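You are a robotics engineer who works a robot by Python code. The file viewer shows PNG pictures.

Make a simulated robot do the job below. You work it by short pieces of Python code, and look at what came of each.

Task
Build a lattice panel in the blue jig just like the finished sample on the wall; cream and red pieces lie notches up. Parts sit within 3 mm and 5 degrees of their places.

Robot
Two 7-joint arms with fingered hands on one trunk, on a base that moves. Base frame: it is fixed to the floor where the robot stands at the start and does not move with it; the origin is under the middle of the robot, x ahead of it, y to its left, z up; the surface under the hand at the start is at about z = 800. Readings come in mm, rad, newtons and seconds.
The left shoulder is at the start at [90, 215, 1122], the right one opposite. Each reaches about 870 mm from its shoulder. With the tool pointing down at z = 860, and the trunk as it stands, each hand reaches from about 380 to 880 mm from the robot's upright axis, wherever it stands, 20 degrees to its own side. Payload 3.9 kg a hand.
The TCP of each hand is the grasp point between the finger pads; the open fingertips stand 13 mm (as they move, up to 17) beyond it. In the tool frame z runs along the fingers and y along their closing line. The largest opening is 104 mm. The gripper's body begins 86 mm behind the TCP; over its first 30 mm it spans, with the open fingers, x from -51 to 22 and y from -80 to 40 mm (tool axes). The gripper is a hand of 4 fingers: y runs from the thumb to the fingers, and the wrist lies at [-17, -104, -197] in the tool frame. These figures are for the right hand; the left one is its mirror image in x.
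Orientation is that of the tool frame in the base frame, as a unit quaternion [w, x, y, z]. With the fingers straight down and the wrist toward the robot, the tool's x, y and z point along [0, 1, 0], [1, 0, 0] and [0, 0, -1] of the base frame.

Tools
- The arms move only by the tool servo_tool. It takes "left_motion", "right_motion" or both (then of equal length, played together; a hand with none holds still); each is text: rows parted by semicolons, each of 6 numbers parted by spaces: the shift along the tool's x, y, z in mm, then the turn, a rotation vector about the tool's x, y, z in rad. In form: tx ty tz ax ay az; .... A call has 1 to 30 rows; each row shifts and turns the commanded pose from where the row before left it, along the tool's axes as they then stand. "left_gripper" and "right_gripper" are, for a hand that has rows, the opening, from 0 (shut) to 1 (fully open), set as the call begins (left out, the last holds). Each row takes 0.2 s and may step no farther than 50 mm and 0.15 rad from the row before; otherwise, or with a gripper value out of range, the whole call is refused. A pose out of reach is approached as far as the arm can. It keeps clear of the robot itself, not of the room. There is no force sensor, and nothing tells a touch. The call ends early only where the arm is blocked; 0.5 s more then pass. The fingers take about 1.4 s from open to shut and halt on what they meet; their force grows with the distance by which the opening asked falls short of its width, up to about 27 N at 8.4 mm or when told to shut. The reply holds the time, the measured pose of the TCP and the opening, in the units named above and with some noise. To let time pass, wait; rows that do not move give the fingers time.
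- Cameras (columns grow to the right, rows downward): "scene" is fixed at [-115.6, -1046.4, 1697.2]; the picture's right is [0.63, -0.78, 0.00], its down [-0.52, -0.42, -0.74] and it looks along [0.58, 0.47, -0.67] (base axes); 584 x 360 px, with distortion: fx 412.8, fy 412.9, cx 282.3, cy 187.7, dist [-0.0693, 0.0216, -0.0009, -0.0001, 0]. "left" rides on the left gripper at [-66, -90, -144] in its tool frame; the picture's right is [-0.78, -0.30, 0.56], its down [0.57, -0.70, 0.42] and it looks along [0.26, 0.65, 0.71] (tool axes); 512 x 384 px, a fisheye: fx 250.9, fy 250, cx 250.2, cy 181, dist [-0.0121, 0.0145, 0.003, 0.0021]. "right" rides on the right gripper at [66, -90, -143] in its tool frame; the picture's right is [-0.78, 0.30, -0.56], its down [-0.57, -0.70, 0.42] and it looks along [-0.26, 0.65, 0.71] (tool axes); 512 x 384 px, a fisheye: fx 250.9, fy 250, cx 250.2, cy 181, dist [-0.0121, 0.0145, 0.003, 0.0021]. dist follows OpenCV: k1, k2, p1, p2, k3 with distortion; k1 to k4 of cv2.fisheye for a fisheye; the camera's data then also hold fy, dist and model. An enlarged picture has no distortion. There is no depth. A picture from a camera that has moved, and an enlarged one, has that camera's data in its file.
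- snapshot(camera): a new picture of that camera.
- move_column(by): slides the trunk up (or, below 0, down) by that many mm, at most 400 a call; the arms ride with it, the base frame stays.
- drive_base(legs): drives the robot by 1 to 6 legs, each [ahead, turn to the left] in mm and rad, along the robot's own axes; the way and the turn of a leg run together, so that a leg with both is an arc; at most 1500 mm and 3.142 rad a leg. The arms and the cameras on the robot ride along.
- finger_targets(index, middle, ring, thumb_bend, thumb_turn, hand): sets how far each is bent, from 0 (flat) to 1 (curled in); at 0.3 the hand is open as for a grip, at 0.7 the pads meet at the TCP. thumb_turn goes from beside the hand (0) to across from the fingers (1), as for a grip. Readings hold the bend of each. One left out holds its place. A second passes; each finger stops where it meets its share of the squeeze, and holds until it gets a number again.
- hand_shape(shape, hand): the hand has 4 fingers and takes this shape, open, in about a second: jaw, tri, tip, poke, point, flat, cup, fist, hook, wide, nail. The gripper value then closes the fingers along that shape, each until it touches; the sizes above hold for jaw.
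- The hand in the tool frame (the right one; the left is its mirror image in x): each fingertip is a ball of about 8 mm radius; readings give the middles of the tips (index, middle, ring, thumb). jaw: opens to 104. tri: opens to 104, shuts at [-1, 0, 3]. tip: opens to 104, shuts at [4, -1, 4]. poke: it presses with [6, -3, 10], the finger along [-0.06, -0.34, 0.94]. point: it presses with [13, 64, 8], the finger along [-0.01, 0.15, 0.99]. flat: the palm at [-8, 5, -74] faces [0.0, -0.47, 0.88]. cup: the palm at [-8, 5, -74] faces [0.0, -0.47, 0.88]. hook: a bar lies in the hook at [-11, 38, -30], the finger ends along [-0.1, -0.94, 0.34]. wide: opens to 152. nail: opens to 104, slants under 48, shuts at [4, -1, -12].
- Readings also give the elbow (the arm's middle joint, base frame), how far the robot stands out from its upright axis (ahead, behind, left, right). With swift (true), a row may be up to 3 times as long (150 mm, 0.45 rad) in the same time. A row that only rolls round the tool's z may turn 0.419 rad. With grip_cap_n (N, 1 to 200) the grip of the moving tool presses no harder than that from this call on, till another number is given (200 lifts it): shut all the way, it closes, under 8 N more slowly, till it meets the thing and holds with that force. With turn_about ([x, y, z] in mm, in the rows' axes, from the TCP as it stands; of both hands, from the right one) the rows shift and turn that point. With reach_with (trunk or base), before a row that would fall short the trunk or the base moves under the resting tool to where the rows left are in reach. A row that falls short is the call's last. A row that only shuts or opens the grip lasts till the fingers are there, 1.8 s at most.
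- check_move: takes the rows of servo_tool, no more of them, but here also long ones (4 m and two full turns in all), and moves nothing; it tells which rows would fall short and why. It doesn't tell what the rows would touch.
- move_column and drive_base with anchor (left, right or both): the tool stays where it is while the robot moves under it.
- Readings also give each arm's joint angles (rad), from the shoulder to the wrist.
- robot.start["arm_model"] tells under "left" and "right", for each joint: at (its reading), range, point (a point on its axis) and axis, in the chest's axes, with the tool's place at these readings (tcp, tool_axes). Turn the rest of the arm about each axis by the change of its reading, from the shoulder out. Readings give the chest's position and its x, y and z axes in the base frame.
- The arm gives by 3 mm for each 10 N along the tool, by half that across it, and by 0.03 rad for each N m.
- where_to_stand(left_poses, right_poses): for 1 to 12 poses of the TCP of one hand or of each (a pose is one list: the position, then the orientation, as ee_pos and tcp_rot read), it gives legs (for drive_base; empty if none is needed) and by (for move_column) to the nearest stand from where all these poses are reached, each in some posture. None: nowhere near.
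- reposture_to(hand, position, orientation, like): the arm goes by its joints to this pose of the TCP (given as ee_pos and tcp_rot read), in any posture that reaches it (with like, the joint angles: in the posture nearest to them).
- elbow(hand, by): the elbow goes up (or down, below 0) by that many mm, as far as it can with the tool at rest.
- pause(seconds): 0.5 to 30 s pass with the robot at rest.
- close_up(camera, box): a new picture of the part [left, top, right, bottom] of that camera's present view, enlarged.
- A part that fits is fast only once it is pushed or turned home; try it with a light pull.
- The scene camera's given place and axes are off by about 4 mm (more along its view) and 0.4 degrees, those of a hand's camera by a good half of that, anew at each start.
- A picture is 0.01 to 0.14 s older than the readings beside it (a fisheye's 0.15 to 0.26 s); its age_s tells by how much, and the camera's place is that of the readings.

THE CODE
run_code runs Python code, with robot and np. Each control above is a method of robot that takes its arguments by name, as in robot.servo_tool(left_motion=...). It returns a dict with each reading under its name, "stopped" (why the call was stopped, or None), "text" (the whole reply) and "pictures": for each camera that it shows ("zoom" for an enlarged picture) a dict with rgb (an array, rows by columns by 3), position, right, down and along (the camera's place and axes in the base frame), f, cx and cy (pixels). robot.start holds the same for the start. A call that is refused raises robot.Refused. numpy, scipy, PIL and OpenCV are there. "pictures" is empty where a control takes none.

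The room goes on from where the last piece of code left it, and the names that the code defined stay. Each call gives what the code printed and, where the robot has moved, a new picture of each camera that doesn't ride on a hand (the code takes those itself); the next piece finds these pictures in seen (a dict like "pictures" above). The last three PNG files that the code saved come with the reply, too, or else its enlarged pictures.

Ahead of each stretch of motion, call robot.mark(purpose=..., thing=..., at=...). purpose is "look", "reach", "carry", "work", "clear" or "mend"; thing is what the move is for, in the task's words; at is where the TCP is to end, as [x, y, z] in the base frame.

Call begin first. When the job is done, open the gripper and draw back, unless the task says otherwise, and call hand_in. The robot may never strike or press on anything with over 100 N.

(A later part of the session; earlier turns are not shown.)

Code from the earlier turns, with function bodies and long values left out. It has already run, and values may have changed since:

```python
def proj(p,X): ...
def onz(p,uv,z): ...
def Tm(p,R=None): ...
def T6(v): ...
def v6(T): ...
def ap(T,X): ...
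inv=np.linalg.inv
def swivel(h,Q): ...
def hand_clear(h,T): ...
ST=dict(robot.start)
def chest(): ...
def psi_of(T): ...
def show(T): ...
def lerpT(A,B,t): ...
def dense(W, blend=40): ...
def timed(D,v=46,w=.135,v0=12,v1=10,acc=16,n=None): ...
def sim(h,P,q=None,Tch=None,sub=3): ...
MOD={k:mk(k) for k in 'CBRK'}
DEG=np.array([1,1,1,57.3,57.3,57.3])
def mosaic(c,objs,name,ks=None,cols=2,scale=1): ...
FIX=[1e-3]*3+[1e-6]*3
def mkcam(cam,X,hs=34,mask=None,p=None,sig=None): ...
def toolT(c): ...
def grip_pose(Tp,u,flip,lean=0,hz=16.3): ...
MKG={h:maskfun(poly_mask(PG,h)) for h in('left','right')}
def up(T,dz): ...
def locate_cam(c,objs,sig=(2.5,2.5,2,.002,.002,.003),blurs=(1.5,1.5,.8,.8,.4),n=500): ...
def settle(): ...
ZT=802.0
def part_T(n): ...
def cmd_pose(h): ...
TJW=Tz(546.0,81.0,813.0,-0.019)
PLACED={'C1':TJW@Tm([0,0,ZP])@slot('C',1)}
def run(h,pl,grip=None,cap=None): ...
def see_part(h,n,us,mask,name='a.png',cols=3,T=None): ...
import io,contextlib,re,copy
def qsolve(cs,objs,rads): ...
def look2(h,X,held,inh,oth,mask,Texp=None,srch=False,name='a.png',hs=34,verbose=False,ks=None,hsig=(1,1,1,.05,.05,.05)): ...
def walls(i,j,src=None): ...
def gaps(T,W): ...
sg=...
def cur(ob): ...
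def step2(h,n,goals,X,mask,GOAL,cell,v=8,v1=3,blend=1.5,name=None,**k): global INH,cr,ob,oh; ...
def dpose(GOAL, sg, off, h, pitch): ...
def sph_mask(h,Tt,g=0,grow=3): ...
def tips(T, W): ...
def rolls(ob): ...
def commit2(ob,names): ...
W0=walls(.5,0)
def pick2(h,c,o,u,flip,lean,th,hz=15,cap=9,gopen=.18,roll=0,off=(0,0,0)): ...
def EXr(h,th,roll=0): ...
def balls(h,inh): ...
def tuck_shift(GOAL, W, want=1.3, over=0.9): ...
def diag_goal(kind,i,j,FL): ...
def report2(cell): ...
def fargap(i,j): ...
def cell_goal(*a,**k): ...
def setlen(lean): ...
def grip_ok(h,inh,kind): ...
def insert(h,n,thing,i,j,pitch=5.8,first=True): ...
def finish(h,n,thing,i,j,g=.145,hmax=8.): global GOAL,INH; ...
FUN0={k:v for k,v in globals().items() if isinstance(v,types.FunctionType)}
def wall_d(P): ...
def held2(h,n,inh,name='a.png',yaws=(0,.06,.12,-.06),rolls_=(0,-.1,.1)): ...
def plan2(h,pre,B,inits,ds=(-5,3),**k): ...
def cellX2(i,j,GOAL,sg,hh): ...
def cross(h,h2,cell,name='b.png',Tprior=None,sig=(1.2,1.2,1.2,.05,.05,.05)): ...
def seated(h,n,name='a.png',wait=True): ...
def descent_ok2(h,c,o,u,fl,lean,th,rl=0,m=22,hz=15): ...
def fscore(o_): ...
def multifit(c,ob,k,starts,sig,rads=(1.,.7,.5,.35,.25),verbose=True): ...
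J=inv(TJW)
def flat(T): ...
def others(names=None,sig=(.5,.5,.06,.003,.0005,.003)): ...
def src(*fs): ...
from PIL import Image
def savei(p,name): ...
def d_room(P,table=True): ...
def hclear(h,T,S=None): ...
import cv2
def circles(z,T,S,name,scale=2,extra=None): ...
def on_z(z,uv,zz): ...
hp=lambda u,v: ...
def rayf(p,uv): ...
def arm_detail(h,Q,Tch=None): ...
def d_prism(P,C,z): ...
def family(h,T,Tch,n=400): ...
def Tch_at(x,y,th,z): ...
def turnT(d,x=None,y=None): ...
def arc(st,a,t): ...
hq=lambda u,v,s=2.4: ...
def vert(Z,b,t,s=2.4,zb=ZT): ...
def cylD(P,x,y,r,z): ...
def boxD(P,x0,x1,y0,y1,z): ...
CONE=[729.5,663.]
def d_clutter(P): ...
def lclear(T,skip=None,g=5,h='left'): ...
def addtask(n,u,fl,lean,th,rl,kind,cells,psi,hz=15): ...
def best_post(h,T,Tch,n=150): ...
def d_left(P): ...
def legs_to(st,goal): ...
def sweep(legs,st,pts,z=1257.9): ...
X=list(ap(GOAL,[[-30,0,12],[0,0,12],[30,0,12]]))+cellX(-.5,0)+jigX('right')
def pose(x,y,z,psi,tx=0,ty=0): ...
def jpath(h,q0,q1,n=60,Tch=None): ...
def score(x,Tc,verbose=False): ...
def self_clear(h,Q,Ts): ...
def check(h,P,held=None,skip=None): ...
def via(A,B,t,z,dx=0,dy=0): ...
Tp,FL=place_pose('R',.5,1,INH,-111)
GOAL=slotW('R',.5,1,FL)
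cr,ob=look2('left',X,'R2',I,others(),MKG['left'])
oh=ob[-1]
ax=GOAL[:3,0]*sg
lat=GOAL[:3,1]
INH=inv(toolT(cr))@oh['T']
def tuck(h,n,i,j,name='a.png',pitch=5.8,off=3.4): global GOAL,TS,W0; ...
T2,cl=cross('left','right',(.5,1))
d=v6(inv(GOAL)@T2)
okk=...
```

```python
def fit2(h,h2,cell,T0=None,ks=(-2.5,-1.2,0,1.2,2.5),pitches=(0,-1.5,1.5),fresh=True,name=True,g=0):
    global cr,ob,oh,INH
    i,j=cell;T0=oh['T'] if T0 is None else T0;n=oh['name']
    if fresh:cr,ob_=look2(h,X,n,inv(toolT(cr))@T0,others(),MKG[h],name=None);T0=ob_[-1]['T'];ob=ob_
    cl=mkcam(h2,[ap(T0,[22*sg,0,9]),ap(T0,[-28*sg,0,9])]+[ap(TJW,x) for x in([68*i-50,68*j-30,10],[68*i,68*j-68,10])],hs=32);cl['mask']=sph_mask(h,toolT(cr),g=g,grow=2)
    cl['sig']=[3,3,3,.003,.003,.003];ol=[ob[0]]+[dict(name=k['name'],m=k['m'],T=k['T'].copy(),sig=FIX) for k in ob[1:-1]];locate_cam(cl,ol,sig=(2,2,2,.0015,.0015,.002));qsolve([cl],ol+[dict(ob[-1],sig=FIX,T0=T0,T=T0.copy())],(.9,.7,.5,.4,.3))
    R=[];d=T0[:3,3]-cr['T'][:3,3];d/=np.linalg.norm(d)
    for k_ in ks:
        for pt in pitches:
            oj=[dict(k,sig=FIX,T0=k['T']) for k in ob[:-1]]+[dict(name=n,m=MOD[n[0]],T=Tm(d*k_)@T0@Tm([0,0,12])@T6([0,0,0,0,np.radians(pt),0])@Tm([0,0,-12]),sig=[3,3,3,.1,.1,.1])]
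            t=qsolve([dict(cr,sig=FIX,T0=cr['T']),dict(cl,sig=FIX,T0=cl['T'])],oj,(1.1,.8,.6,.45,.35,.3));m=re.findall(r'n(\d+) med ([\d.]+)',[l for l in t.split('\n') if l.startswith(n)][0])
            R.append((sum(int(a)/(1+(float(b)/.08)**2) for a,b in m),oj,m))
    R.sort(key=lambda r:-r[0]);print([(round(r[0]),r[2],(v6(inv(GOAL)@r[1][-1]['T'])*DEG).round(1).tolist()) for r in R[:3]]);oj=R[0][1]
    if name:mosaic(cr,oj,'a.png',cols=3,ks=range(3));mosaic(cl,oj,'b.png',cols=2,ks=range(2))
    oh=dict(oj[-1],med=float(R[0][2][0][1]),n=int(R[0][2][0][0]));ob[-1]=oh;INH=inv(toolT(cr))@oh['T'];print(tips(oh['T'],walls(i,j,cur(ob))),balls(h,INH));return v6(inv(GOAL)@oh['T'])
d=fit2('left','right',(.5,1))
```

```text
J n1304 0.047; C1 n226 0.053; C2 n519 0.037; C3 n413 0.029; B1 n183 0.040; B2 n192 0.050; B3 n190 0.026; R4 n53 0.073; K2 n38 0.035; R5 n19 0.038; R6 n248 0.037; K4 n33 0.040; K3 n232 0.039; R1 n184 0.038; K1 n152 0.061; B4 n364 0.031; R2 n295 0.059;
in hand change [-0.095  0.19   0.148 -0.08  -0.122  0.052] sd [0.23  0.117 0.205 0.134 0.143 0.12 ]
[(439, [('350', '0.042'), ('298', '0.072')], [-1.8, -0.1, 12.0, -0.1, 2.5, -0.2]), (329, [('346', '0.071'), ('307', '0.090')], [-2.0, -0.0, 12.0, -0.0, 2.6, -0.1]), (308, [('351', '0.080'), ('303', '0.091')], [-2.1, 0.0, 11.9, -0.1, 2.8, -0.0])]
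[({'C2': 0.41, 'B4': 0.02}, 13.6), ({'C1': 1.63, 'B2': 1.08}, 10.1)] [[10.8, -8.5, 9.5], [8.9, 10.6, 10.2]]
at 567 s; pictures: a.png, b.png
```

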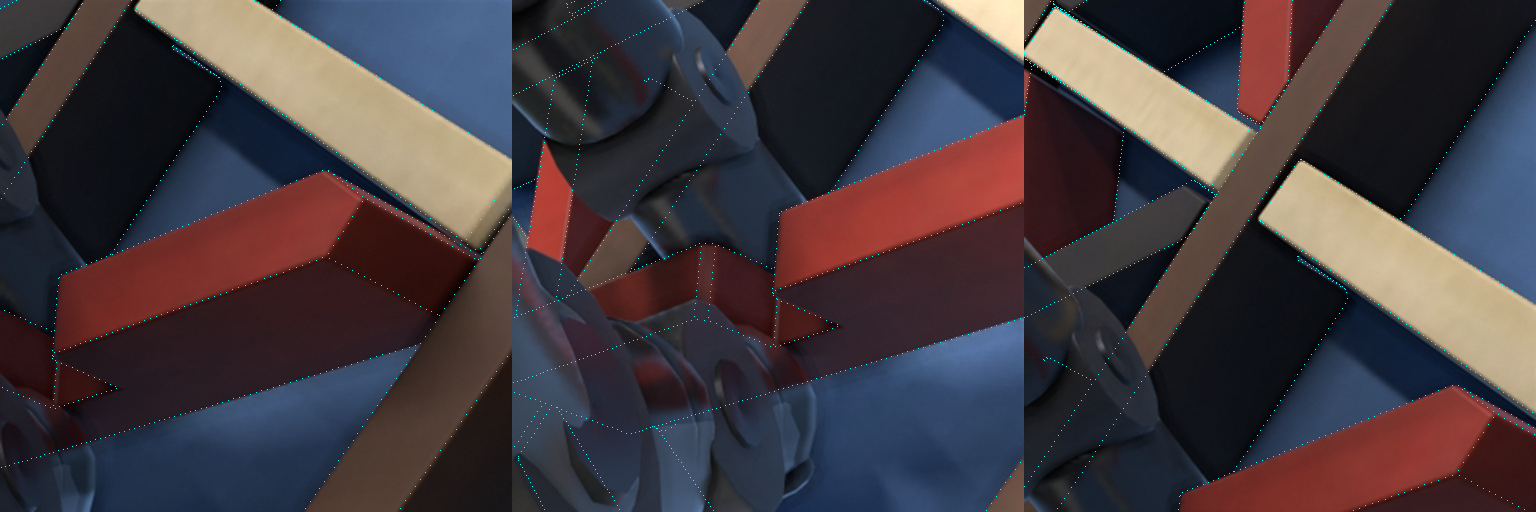

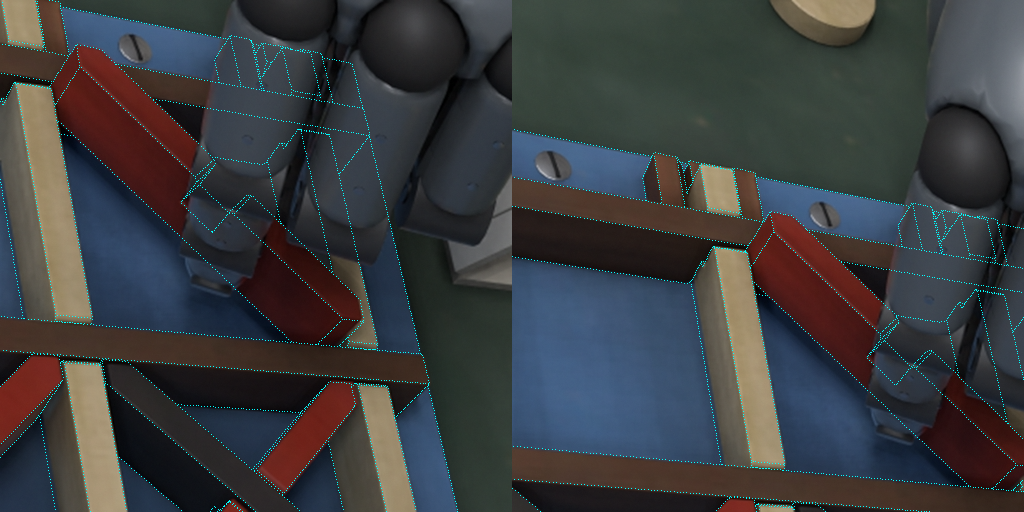

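```python
okk=finish('left','R2','fifth red diagonal',.5,1,g=.14,hmax=7.5);print(okk);print(rolls(ob))
print([(o_['name'],(v6(J@o_['T'])*DEG).round(2).tolist(),o_['n'],round(o_['med'],3)) for o_ in ob if o_['n']>100])
```

```text
release height 4.5 [ 2.3 -0.5  1.  11.3 21.4  3.4  5.9  6.2]
left [588.60,139.20,831.20] psi -112.67 tilt -11.34,14.24 gap 3.3 q [ 1.004  0.421 -1.342  1.127  1.885 -0.478 -1.234] sw [88.] chest [52.0, 425.7, 1301.9] t 570.9
J n1234 0.045; C1 n206 0.062; C2 n707 0.053; C3 n422 0.040; B1 n201 0.044; B2 n186 0.044; B3 n222 0.043; R4 n78 0.061; K2 n44 0.044; R5 n17 0.043; R6 n265 0.066; K4 n33 0.110; K3 n232 0.042; R1 n194 0.045; K1 n189 0.064; B4 n300 0.037; R2 n196 0.060;
R2 n 232 0.045 vs goal [ 2.344 -0.798 -1.019  1.35  -0.312  1.109] {'C1': 0.1, 'C2': -0.0, 'C3': 0.3, 'B1': -0.1, 'B2': 0.3, 'B3': 0.1, 'R4': -0.0, 'R6': -0.0, 'K3': -0.3, 'R1': -0.2, 'K1': -0.0, 'B4': 0.2, 'R2': 1.3} [[-7.7, 13.7, 4.1], [-0.3, -16.5, 2.9]]
C1 [67.69  0.65] 90.12; C2 [-0.51  0.63] -89.99; C3 [-68.45   0.51] -90.03; B1 [ -0.34 -34.  ] -0.04; B2 [ 0.09 34.61] 0.28; B3 [  -0.41 -101.92] 179.97; R4 [33.39  0.63] 45.15; K2 [33.54 -0.08] -45.44; R5 [ 33.75 -68.18] 134.75; R6 [-34.84 -68.45] -45.7; K4 [ 33.83 -67.78] -135.56; K3 [-34.36 -67.72] 45.02; R1 [-35.19   0.53] 45.81; K1 [-34.32   0.23] -44.2; B4 [ -0.71 102.85] -0.01; R2 [33.73 67.43] -44.29; 
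True
{'C1': 0.1, 'C2': -0.0, 'C3': 0.3, 'B1': -0.1, 'B2': 0.3, 'B3': 0.1, 'R4': 0.1, 'R6': -0.0, 'K3': -0.3, 'R1': -0.2, 'K1': -0.0, 'B4': 0.2, 'R2': 0.5}
[('J', [-0.0, -0.0, 0.0, 0.0, 0.0, -0.0], 1237, 0.046), ('C1', [67.67, 0.66, 0.83, 0.12, 0.11, 90.12], 206, 0.067), ('C2', [-0.51, 0.63, 0.88, -0.03, 0.01, -90.0], 710, 0.053), ('C3', [-68.4, 0.51, 0.78, 0.24, -0.24, -90.03], 422, 0.04), ('B1', [-0.34, -34.02, 0.8, -0.11, -0.01, -0.04], 201, 0.044), ('B2', [0.08, 34.66, 0.86, 0.33, 0.01, 0.28], 186, 0.042), ('B3', [-0.41, -101.94, 0.77, -0.01, 0.18, 179.99], 221, 0.043), ('R6', [-34.85, -68.44, 0.72, 0.02, 0.1, -45.7], 266, 0.066), ('K3', [-34.33, -67.75, 0.78, -0.3, -0.15, 45.02], 231, 0.044), ('R1', [-35.14, 0.53, 0.76, -0.11, -0.29, 45.81], 194, 0.047), ('K1', [-34.26, 0.17, 0.99, -0.22, -0.49, -44.2], 194, 0.069), ('B4', [-0.71, 102.88, 0.7, 0.21, 0.01, -0.01], 312, 0.035), ('R2', [33.77, 67.49, 0.68, 0.47, -0.12, -44.3], 251, 0.047)]
at 581 s; pictures: scene, a.png
```

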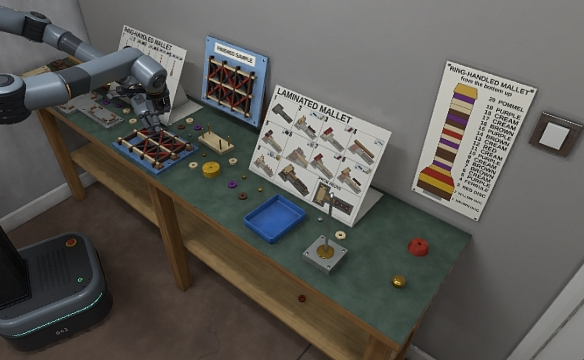

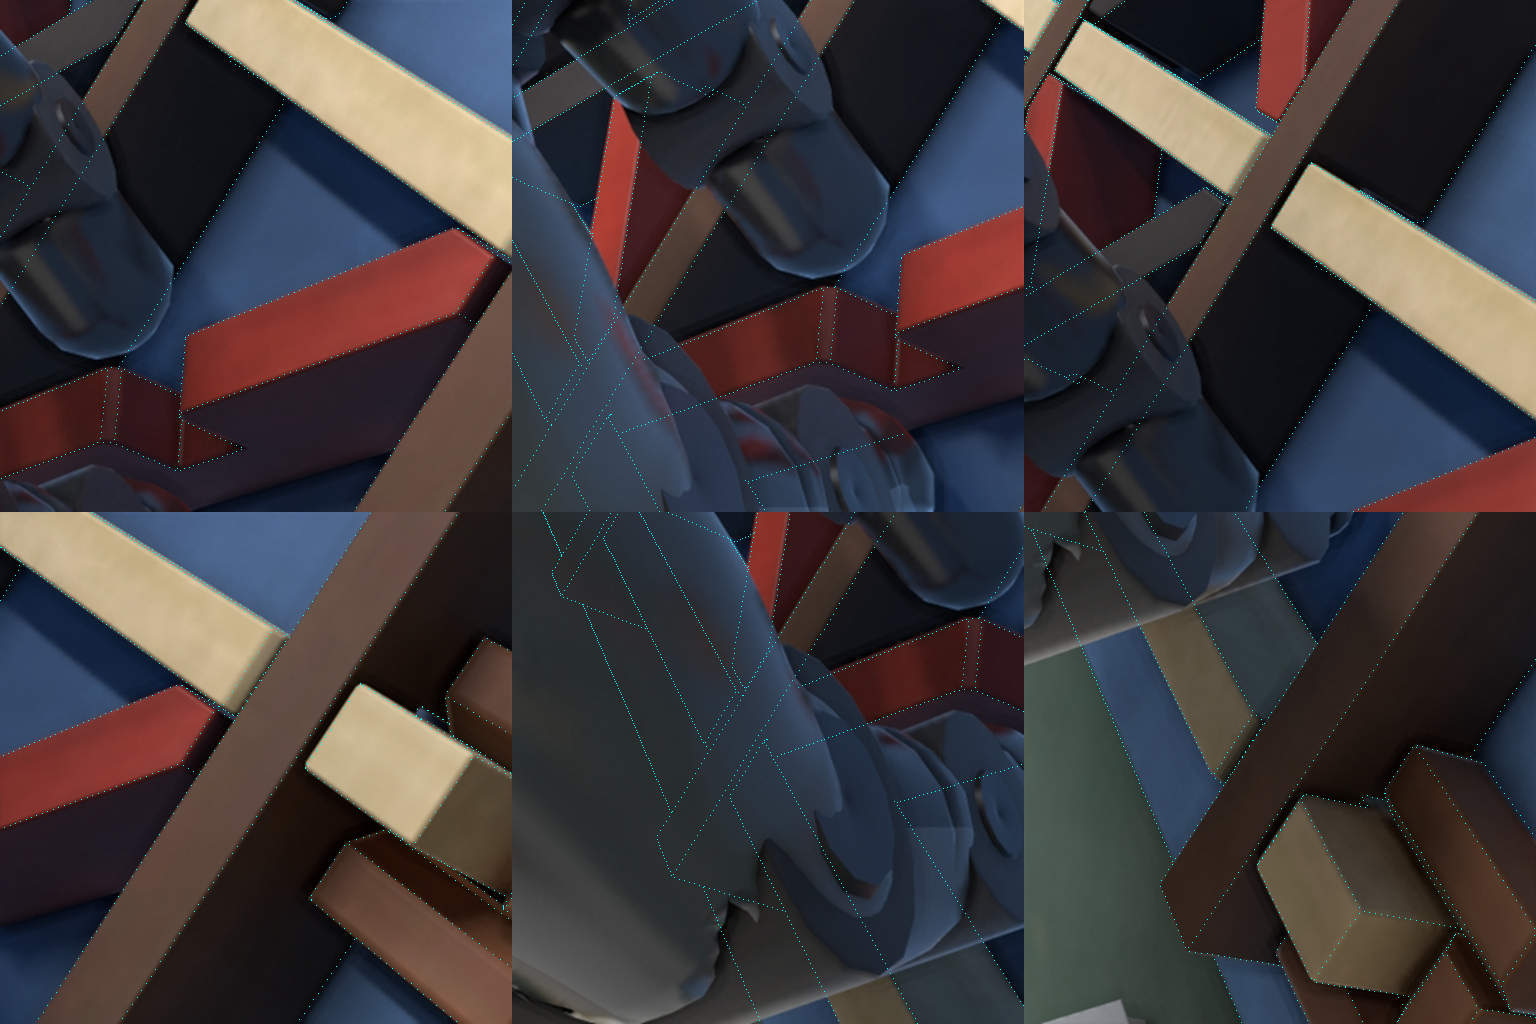

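```python
def diffs(cam,n=5):
    I=np.array([np.asarray(robot.snapshot(camera=cam)['pictures'][cam]['rgb'],float) for k in range(n)]);G=np.array([cv2.GaussianBlur(i.mean(2),(0,0),1.0) for i in I]);G/=G.mean((1,2),keepdims=True)/G.mean();D=G.max(0)-G.min(0)
    out=np.hstack([I[0],np.repeat(np.clip(D*20,0,255)[...,None],3,2)]).astype(np.uint8);return out,np.percentile(D,[50,99,99.9,100]).round(1)
for cam,nm in(('scene','a.png'),('right','b.png'),('left','c.png')):
    im,s=diffs(cam);print(cam,s);Image.fromarray(im).resize((int(im.shape[1]*1.4),int(im.shape[0]*1.4))).save(nm)
```

```text
scene [0.5 1.1 1.3 3. ]
right [ 0.6  1.5  3.3 10.5]
left [ 0.7  2.1  4.4 18.9]
at 592 s; pictures: a.png, b.png, c.png
```

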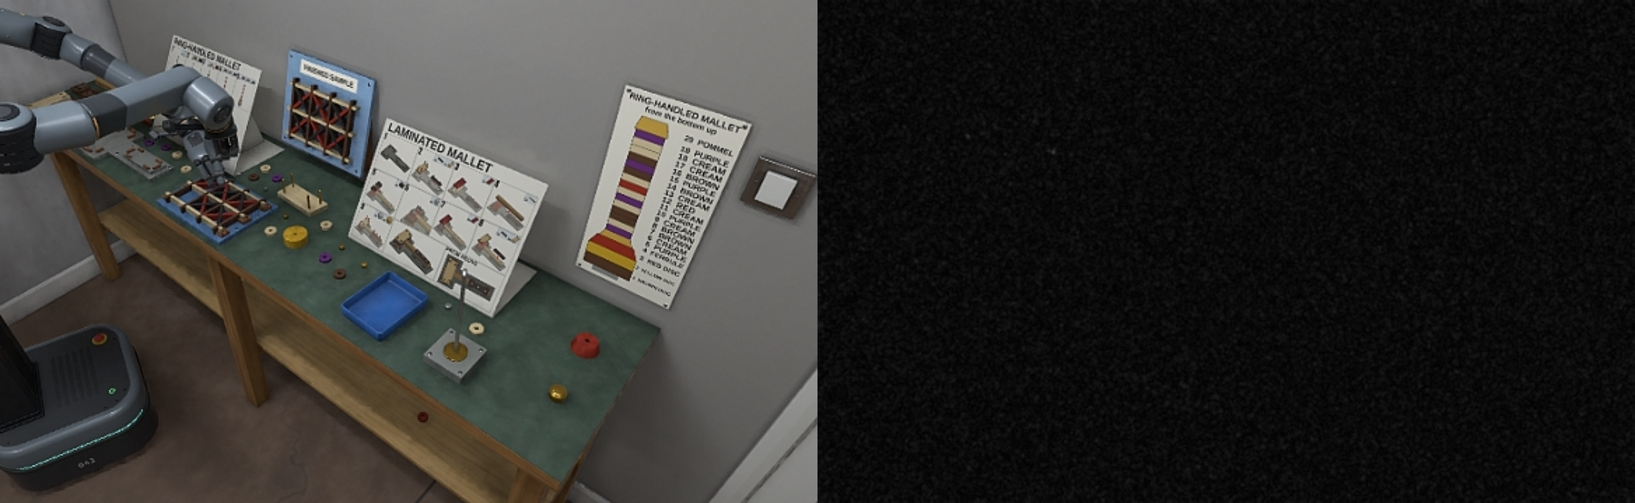

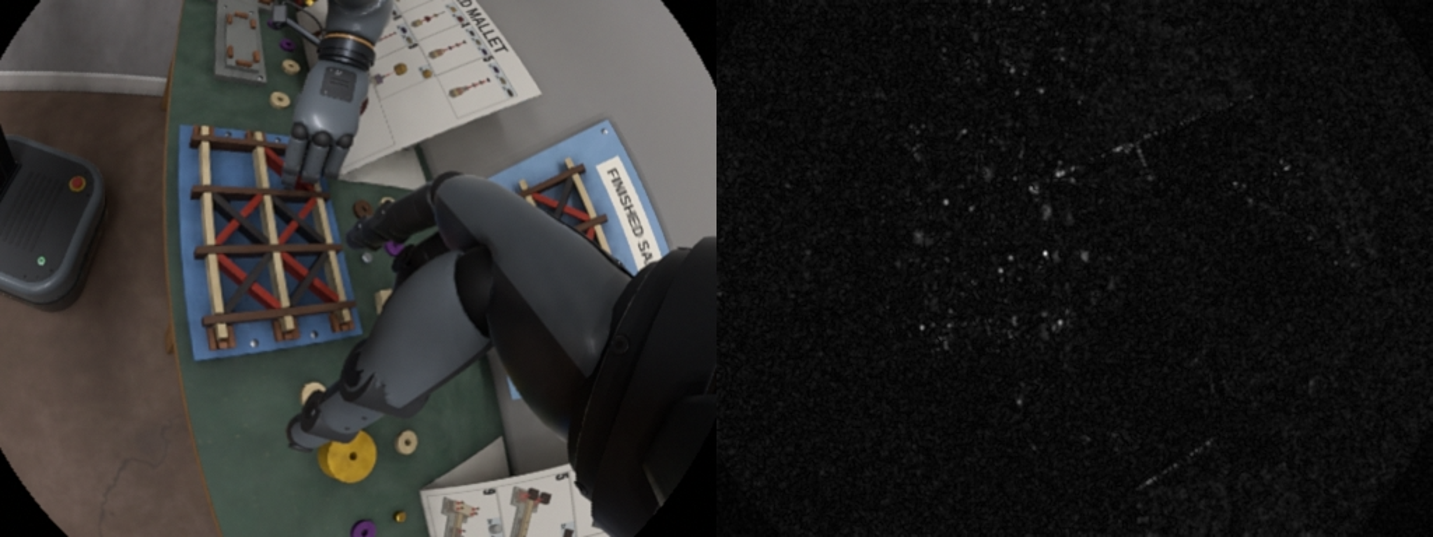

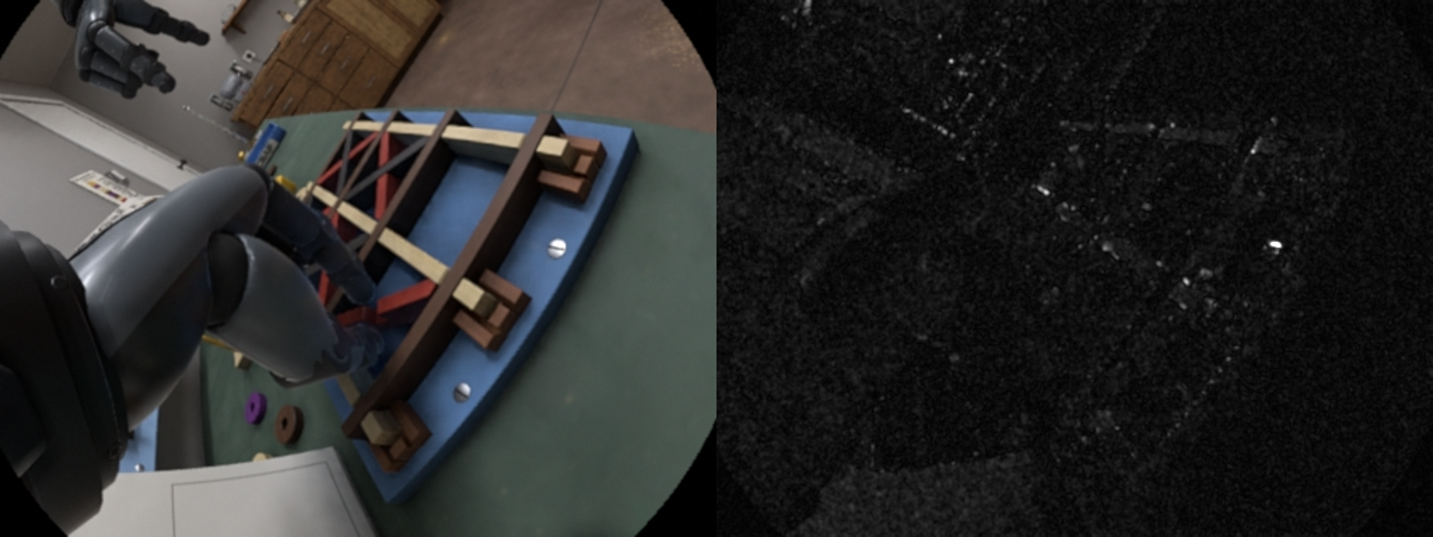

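```python
Tg=grip_pose(part_T('K6'),15.5,1,15,15.7)@EXr('left',24,-3);A=cmd_pose('left');H=up(Tg,38);print(show(Tg),lclear(Tg,'K6'));print(family('left',Tg,chest()))
def vp(A,B,t,x,y,z):
    T=lerpT(A,B,t);T[:3,3]=[x,y,z];return T
P=timed(dense([A,up(A,16),up(A,48),vp(A,H,.3,615,300,895),vp(A,H,.75,640,590,895),vp(A,H,.97,725,700,885),up(H,14),H],30),v0=7,v1=8);r=check('left',P,None,'K6')
Q=sim('left',P,np.array(ST['left_joint angles']),chest(),sub=1)[0];print(Q.round(2),np.degrees(swivel('left',Q)).round());print(arm_detail('left',Q)[0],[hand_clear('left',T) for T in P])
```

```text
[760.05,709.56,818.23] psi -71.20 tilt -8.68,12.59 {'beam': (7.8, 14), 'cap': (15.1, 2), 'table': (2.4, 5)}
sw 19 cl  56 bench  lim 0.77 [0.33, 0.59, 0.41, 0.92, 1.18, -1.24, -1.65]
sw 29 cl  56 bench  lim 0.82 [0.31, 0.65, 0.31, 0.93, 1.29, -1.19, -1.63]
sw 38 cl  56 bench  lim 0.87 [0.29, 0.7, 0.2, 0.93, 1.4, -1.13, -1.61]
sw 49 cl  56 bench  lim 0.90 [0.27, 0.77, 0.07, 0.93, 1.53, -1.07, -1.61]
sw 57 cl  56 bench  lim 0.90 [0.27, 0.83, -0.02, 0.93, 1.64, -1.03, -1.61]
sw 61 cl  56 bench  lim 0.90 [0.28, 0.85, -0.07, 0.93, 1.68, -1.01, -1.61]
sw 70 cl  56 bench  lim 0.89 [0.29, 0.91, -0.18, 0.93, 1.81, -0.95, -1.62]
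sw 80 cl  56 bench  lim 0.88 [0.31, 0.97, -0.31, 0.92, 1.94, -0.91, -1.65]
sw 98 cl  56 bench  lim 0.65 [0.39, 1.07, -0.58, 0.89, 2.21, -0.83, -1.72]
sw 14 cl  56 bench  lim 0.47 [0.43, 0.56, 0.84, 0.5, -2.22, 1.27, 1.05]
sw 20 cl  56 bench  lim 0.45 [0.41, 0.59, 0.71, 0.49, -2.09, 1.24, 1.06]
sw 31 cl  56 bench  lim 0.43 [0.37, 0.67, 0.42, 0.46, -1.79, 1.17, 1.07]
sw 49 cl  56 bench  lim 0.43 [0.35, 0.79, -0.06, 0.46, -1.29, 1.07, 1.07]
sw 57 cl  56 bench  lim 0.45 [0.35, 0.85, -0.29, 0.48, -1.06, 1.02, 1.06]
sw 69 cl  56 bench  lim 0.48 [0.37, 0.93, -0.57, 0.52, -0.76, 0.95, 1.02]
sw 77 cl  56 bench  lim 0.52 [0.39, 0.98, -0.77, 0.56, -0.56, 0.91, 0.99]
sw 87 cl  56 bench  lim 0.57 [0.43, 1.04, -0.98, 0.6, -0.33, 0.87, 0.94]
sw 98 cl  56 bench  lim 0.62 [0.48, 1.09, -1.19, 0.66, -0.12, 0.83, 0.88]
{'rows': 18, 'arm': 75, 'lim': 0.3, 'other': 114, 'sw': [89.0, 114.0, 114.0], 'q': [0.49, 1.27, -0.86, 1.03, 2.49, -0.75, -1.73], 'hand': {}, 'held': {}}
[[ 1.02  0.45 -1.36  1.18  1.88 -0.47 -1.19]
 [ 1.07  0.52 -1.4   1.28  1.85 -0.45 -1.08]
 [ 1.1   0.68 -1.47  1.46  1.8  -0.36 -0.94]
 [ 1.11  0.83 -1.54  1.61  1.74 -0.29 -0.83]
 [ 1.11  0.96 -1.59  1.72  1.69 -0.22 -0.75]
 [ 1.1   1.09 -1.61  1.81  1.68 -0.18 -0.72]
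 [ 1.05  1.21 -1.59  1.87  1.73 -0.17 -0.79]
 [ 0.96  1.31 -1.51  1.91  1.84 -0.19 -0.92]
 [ 0.83  1.41 -1.38  1.92  1.99 -0.23 -1.08]
 [ 0.69  1.49 -1.24  1.91  2.15 -0.27 -1.25]
 [ 0.55  1.55 -1.1   1.88  2.32 -0.32 -1.42]
 [ 0.42  1.59 -0.98  1.8   2.47 -0.39 -1.57]
 [ 0.38  1.56 -0.92  1.66  2.54 -0.47 -1.64]
 [ 0.38  1.52 -0.88  1.5   2.57 -0.55 -1.67]
 [ 0.4   1.46 -0.87  1.34  2.56 -0.63 -1.69]
 [ 0.45  1.37 -0.86  1.19  2.52 -0.69 -1.69]
 [ 0.49  1.29 -0.86  1.07  2.49 -0.74 -1.71]
 [ 0.49  1.27 -0.86  1.03  2.49 -0.75 -1.73]] [ 89.  92.  97. 101. 105. 108. 110. 112. 113. 114. 117. 119. 120. 119. 118. 116. 114. 114.]
{} [(69, 'lsign'), (73, 'lsign'), (85, 'lsign'), (87, 'lsign'), (84, 'lsign'), (81, 'lsign'), (79, 'lsign'), (76, 'lsign'), (74, 'lsign'), (72, 'lsign'), (68, 'lsign'), (65, 'lsign'), (57, 'lsign'), (51, 'lsign'), (57, 'lsign'), (78, 'lsign'), (86, 'lsign'), (84, 'wall'), (83, 'wall')]
at 595 s; pictures: scene
```

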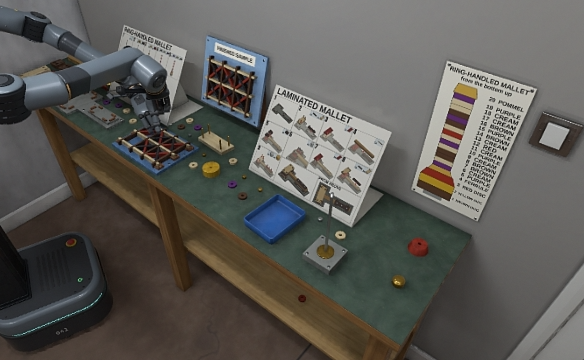

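```python
r_=np.radians
inits=[[[615,300,895,r_(-100),-.1,.2],[635,520,900,r_(-88),-.1,.2],[690,670,895,r_(-75),-.15,.2]],[[615,300,905,r_(-85),.1,.2],[635,520,910,r_(-65),.1,.15],[690,670,900,r_(-65),0,.2]]]
pl=plan2('left',[(0,0,16)],H,inits,tail=Tg,upA=30,upB=22,psiB=psi_of(Tg),nv=3,gen=20,swt=75,sww=.003,tiltw=0)
r=check('left',pl['P'],None,'K6');print([show(T) for T in pl['P'][::2]],min(hand_clear('left',T) for T in pl['P']))
```

```text
[np.float64(10.2), np.float64(12.5)]
cost 10.2 rows 18 arm 56 hand 39 clut 8 self 160 lim 0.50(j4) err 0.005 sw 82 zmax 904 tilt 25 [ 0.318  0.985 -0.337  0.917  1.966 -0.898 -1.653] [[619.16, 319.01, 910.39, -1.58, -0.42, 0.21], [638.43, 502.36, 890.82, -1.2, -0.45, 0.31], [686.38, 638.11, 913.02, -1.13, -0.35, 0.4]]
robust True [(-5, 75, np.float64(0.54), 82), (3, 75, np.float64(0.55), 86)]
{'rows': 18, 'arm': 75, 'lim': 0.55, 'other': 120, 'sw': [89.0, 100.0, 84.0], 'q': [0.25, 1.09, -0.33, 1.09, 1.98, -0.87, -1.54], 'hand': {}, 'held': {}}
['[589.33,141.50,830.91] psi -112.55 tilt -11.48,14.08', '[590.36,147.60,866.72] psi -111.89 tilt -11.90,14.03', '[603.71,228.20,891.73] psi -103.02 tilt -17.31,13.45', '[616.95,316.70,901.41] psi -93.24 tilt -21.84,13.82', '[628.65,405.96,900.54] psi -83.63 tilt -24.01,15.74', '[643.28,494.75,897.79] psi -75.57 tilt -23.84,18.63', '[668.43,580.98,902.53] psi -70.92 tilt -21.30,21.09', '[711.57,658.08,898.77] psi -69.71 tilt -15.69,19.09', '[751.73,701.48,877.90] psi -70.83 tilt -9.91,13.79', '[760.05,709.56,856.23] psi -71.20 tilt -8.68,12.59'] (40, 'lsign')
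at 598 s; pictures: scene
```

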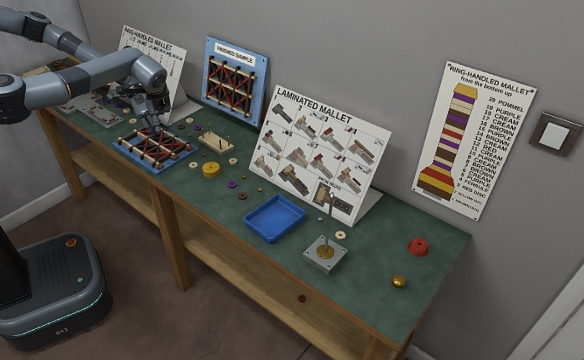

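```python
robot.mark(purpose='reach',thing='fifth black diagonal',at=[float(v) for v in Tg[:3,3]]);run('left',pl,None);setlen(15)
c,o=see_part('left','K6',(-30,-8,14),MKG['left']);print(o['ok'])
def overlay(h,c,name,pts,s=2.5):
    p=c['p'];pc=dict(p);Tc=c['T'];pc['position']=Tc[:3,3];pc['right'],pc['down'],pc['along']=Tc[:3,:3].T
    im=cv2.resize(np.asarray(p['rgb']).astype(np.uint8),None,fx=s,fy=s,interpolation=cv2.INTER_CUBIC)
    for u_,v_ in proj(pc,pts):cv2.circle(im,(int((u_+.5)*s),int((v_+.5)*s)),1,(0,255,255),-1)
    Image.fromarray(im).save(name);return pc
circ=lambda x,y,r,z,n=24:np.c_[x+r*np.cos(np.arange(n)*2*np.pi/n),y+r*np.sin(np.arange(n)*2*np.pi/n),np.full(n,z)]
def leftpts():
    Bm=np.array([[744.5,1058,ZT+19.5],[739.3,750,ZT+19.5],[771,750,ZT+19.5],[776,1058,ZT+19.5]])
    return np.concatenate([np.linspace(Bm[k],Bm[k+1],n) for k,n in((0,80),(1,12),(2,80))]+[circ(*CONE,14,ZT+13.5)]+[circ(x,y,9,ZT+15.5,14) for x,y in[(677.5,878.4),(677.7,834.1),(676.1,788.4),(674.4,742.7)]])
PK6=overlay('left',c,'b.png',leftpts())
```

```text
left [761.20,710.70,856.50] psi -71.35 tilt -8.62,12.79 gap 14.8 q [ 0.258  1.098 -0.34   1.089  1.993 -0.873 -1.541] sw [85.] chest [51.5, 427.6, 1299.9] t 604.1
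predicted q [ 0.254  1.087 -0.329  1.088  1.978 -0.874 -1.536] sw [84.]
scores [568. 566. 567.]
K6 d [ 0.22 -0.11  0.27  0.05  0.08 -0.05] sd [0.98 0.99 0.91 0.05 0.05 0.08]  | n405 med 0.053
cam left [ 0.06  0.03  0.02  0.06 -0.12  0.01]
K6 [740.619 708.974 801.349   0.002   0.002  -0.07 ] moved [-1.459 -0.139 -0.494  0.095  0.097 -0.143]
True
at 608 s; pictures: scene, a.png, b.png
```

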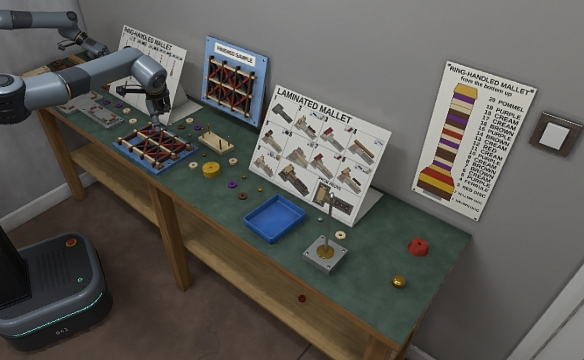

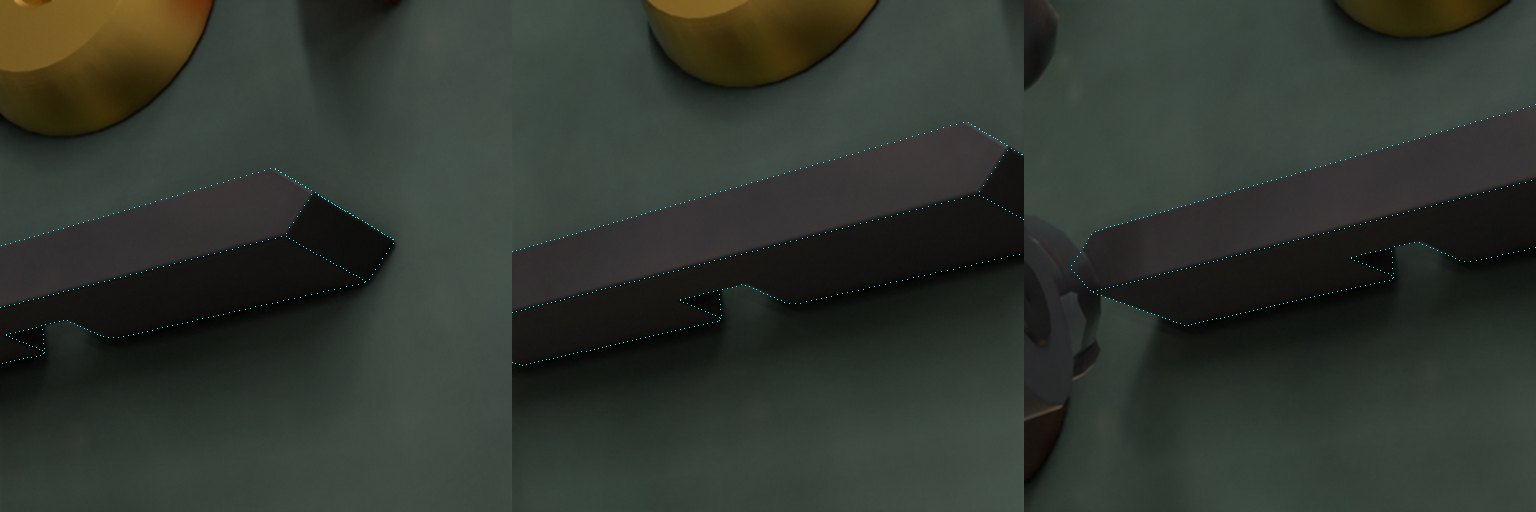

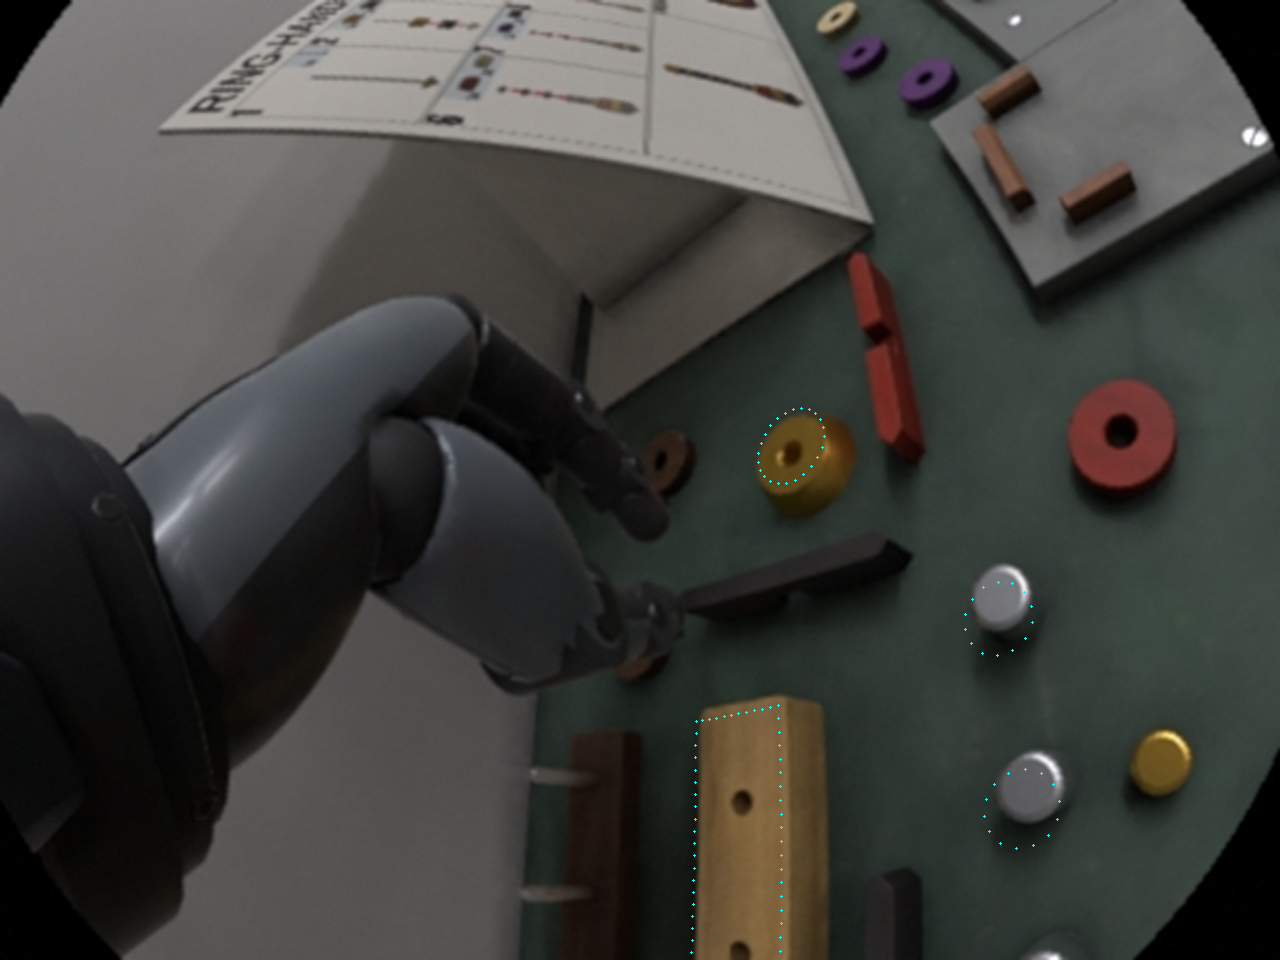

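```python
h25=lambda u,v:np.array([(u+.5)/2.5-.5,(v+.5)/2.5-.5])
for nm,uv,z in[('cap',(790,453),13),('cap rim',(826,445),13),('cap foot',(856,455),0),('cyl4',(1001,598),15.5),('cyl4 rim',(1031,598),15.5),('cyl3',(1031,787),15.5),('beam',(781,696),19.5),('beam foot',(822,706),0),('beam foot2',(828,955),0),('beam r',(699,712),19.5),('R3 a',(857,253),17.4),('R3 b',(892,448),17.4),('K5',(887,872),17.4)]:print(nm,onz(PK6,h25(*uv),ZT+z).round(1))
if descent_ok2('left',c,o,15.5,1,15,24,-3):
    INH=pick2('left',c,o,15.5,1,15,24,hz=15.7,cap=9,gopen=.175,roll=-3);settle();VIS=1
    INH=held2('left','K6',INH,yaws=(0,.06,.12),rolls_=(0,-.07,.07));print(ST['left_finger_gap'],grip_ok('left',INH,'K'))
```

```text
cap [730.2 665.8 814.8]
cap rim [715.9 669.8 814.8]
cap foot [712.1 669.6 801.8]
cyl4 [672.5 738.2 817.3]
cyl4 rim [665.  740.9 817.3]
cyl3 [673.1 784.  817.3]
beam [738.  747.6 821.3]
beam foot [736.8 748.8 801.8]
beam foot2 [738.  825.4 801.8]
beam r [769.5 747.1 821.3]
R3 a [683.  602.3 819.2]
R3 b [692.  685.3 819.2]
K5 [710.  799.1 819.2]
left rows 3 ik True arm clear 55 bench hand (83, 'wall') lim 0.88 q [ 0.315  0.996 -0.353  0.934  1.976 -0.887 -1.644] swivel [83.]
left [757.90,707.10,816.60] psi -71.45 tilt -8.97,12.16 gap 18.2 q [ 0.325  0.993 -0.365  0.916  1.995 -0.89  -1.66 ] sw [84.] chest [52.2, 425.7, 1301.9] t 611.3
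[[-6.7, 6.7, 4.3], [2.0, -9.9, 1.7]]
Traceback (most recent call last):
  File "code251", line 5, in <module>
    INH=held2('left','K6',INH,yaws=(0,.06,.12),rolls_=(0,-.07,.07));print(ST['left_finger_gap'],grip_ok('left',INH,'K'))
  File "code165", line 14, in held2
    if name:mosaic(c,[o],name,cols=3)
            ~~~~~~^^^^^^^^^^^^^^^^^^^
TypeError: overlay() takes from 4 to 5 positional arguments but 6 were given
at 617 s; pictures: scene, 2532_zoom.png, 2533_zoom.png, 2534_zoom.png
```

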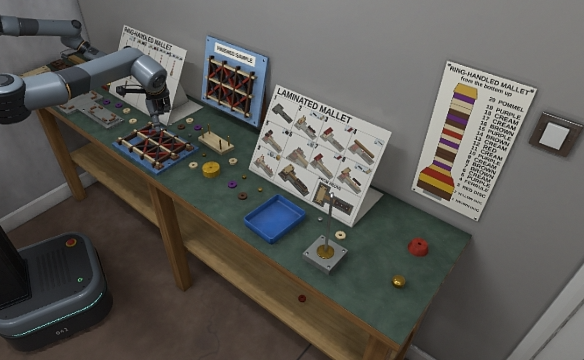

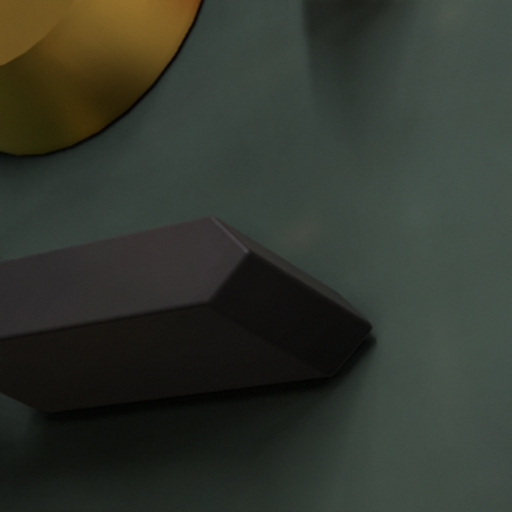

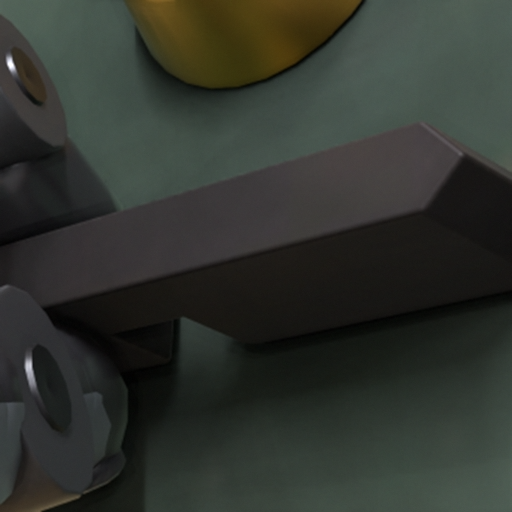

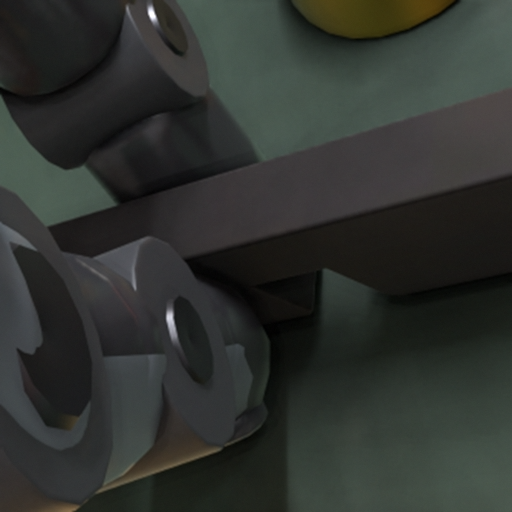

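```python
dots=overlay;overlay=FUN0['overlay']
print([k for k in FUN0 if not callable(globals().get(k))], [k for k in FUN0 if callable(globals().get(k)) and globals()[k] is not FUN0[k]])
INH=held2('left','K6',INH,yaws=(0,.06,.12),rolls_=(0,-.07,.07));print(ST['left_finger_gap'],grip_ok('left',INH,'K'))
```

```text
['s'] ['f', 'r_', 'd_room', 'd_clutter', 'others', 'roll', 'flat', 'meas2', 'held2', 'cellX2', 'cross', 'tuck', 'seated', 'q_at_swivel', 'wall_d']
[438. 441. 437. 438. 441. 440. 437. 435. 440.] n 304 0.048 change [-0.111  1.845  2.177  1.724  1.203 -4.175] balls [[16.1, -7.7, 10.2], [15.5, 11.2, 11.5]] normal [ 0.476 -0.877 -0.062] sd [0.14 0.07 0.15 0.11 0.08 0.06]
1.7 True
at 620 s; pictures: a.png
```

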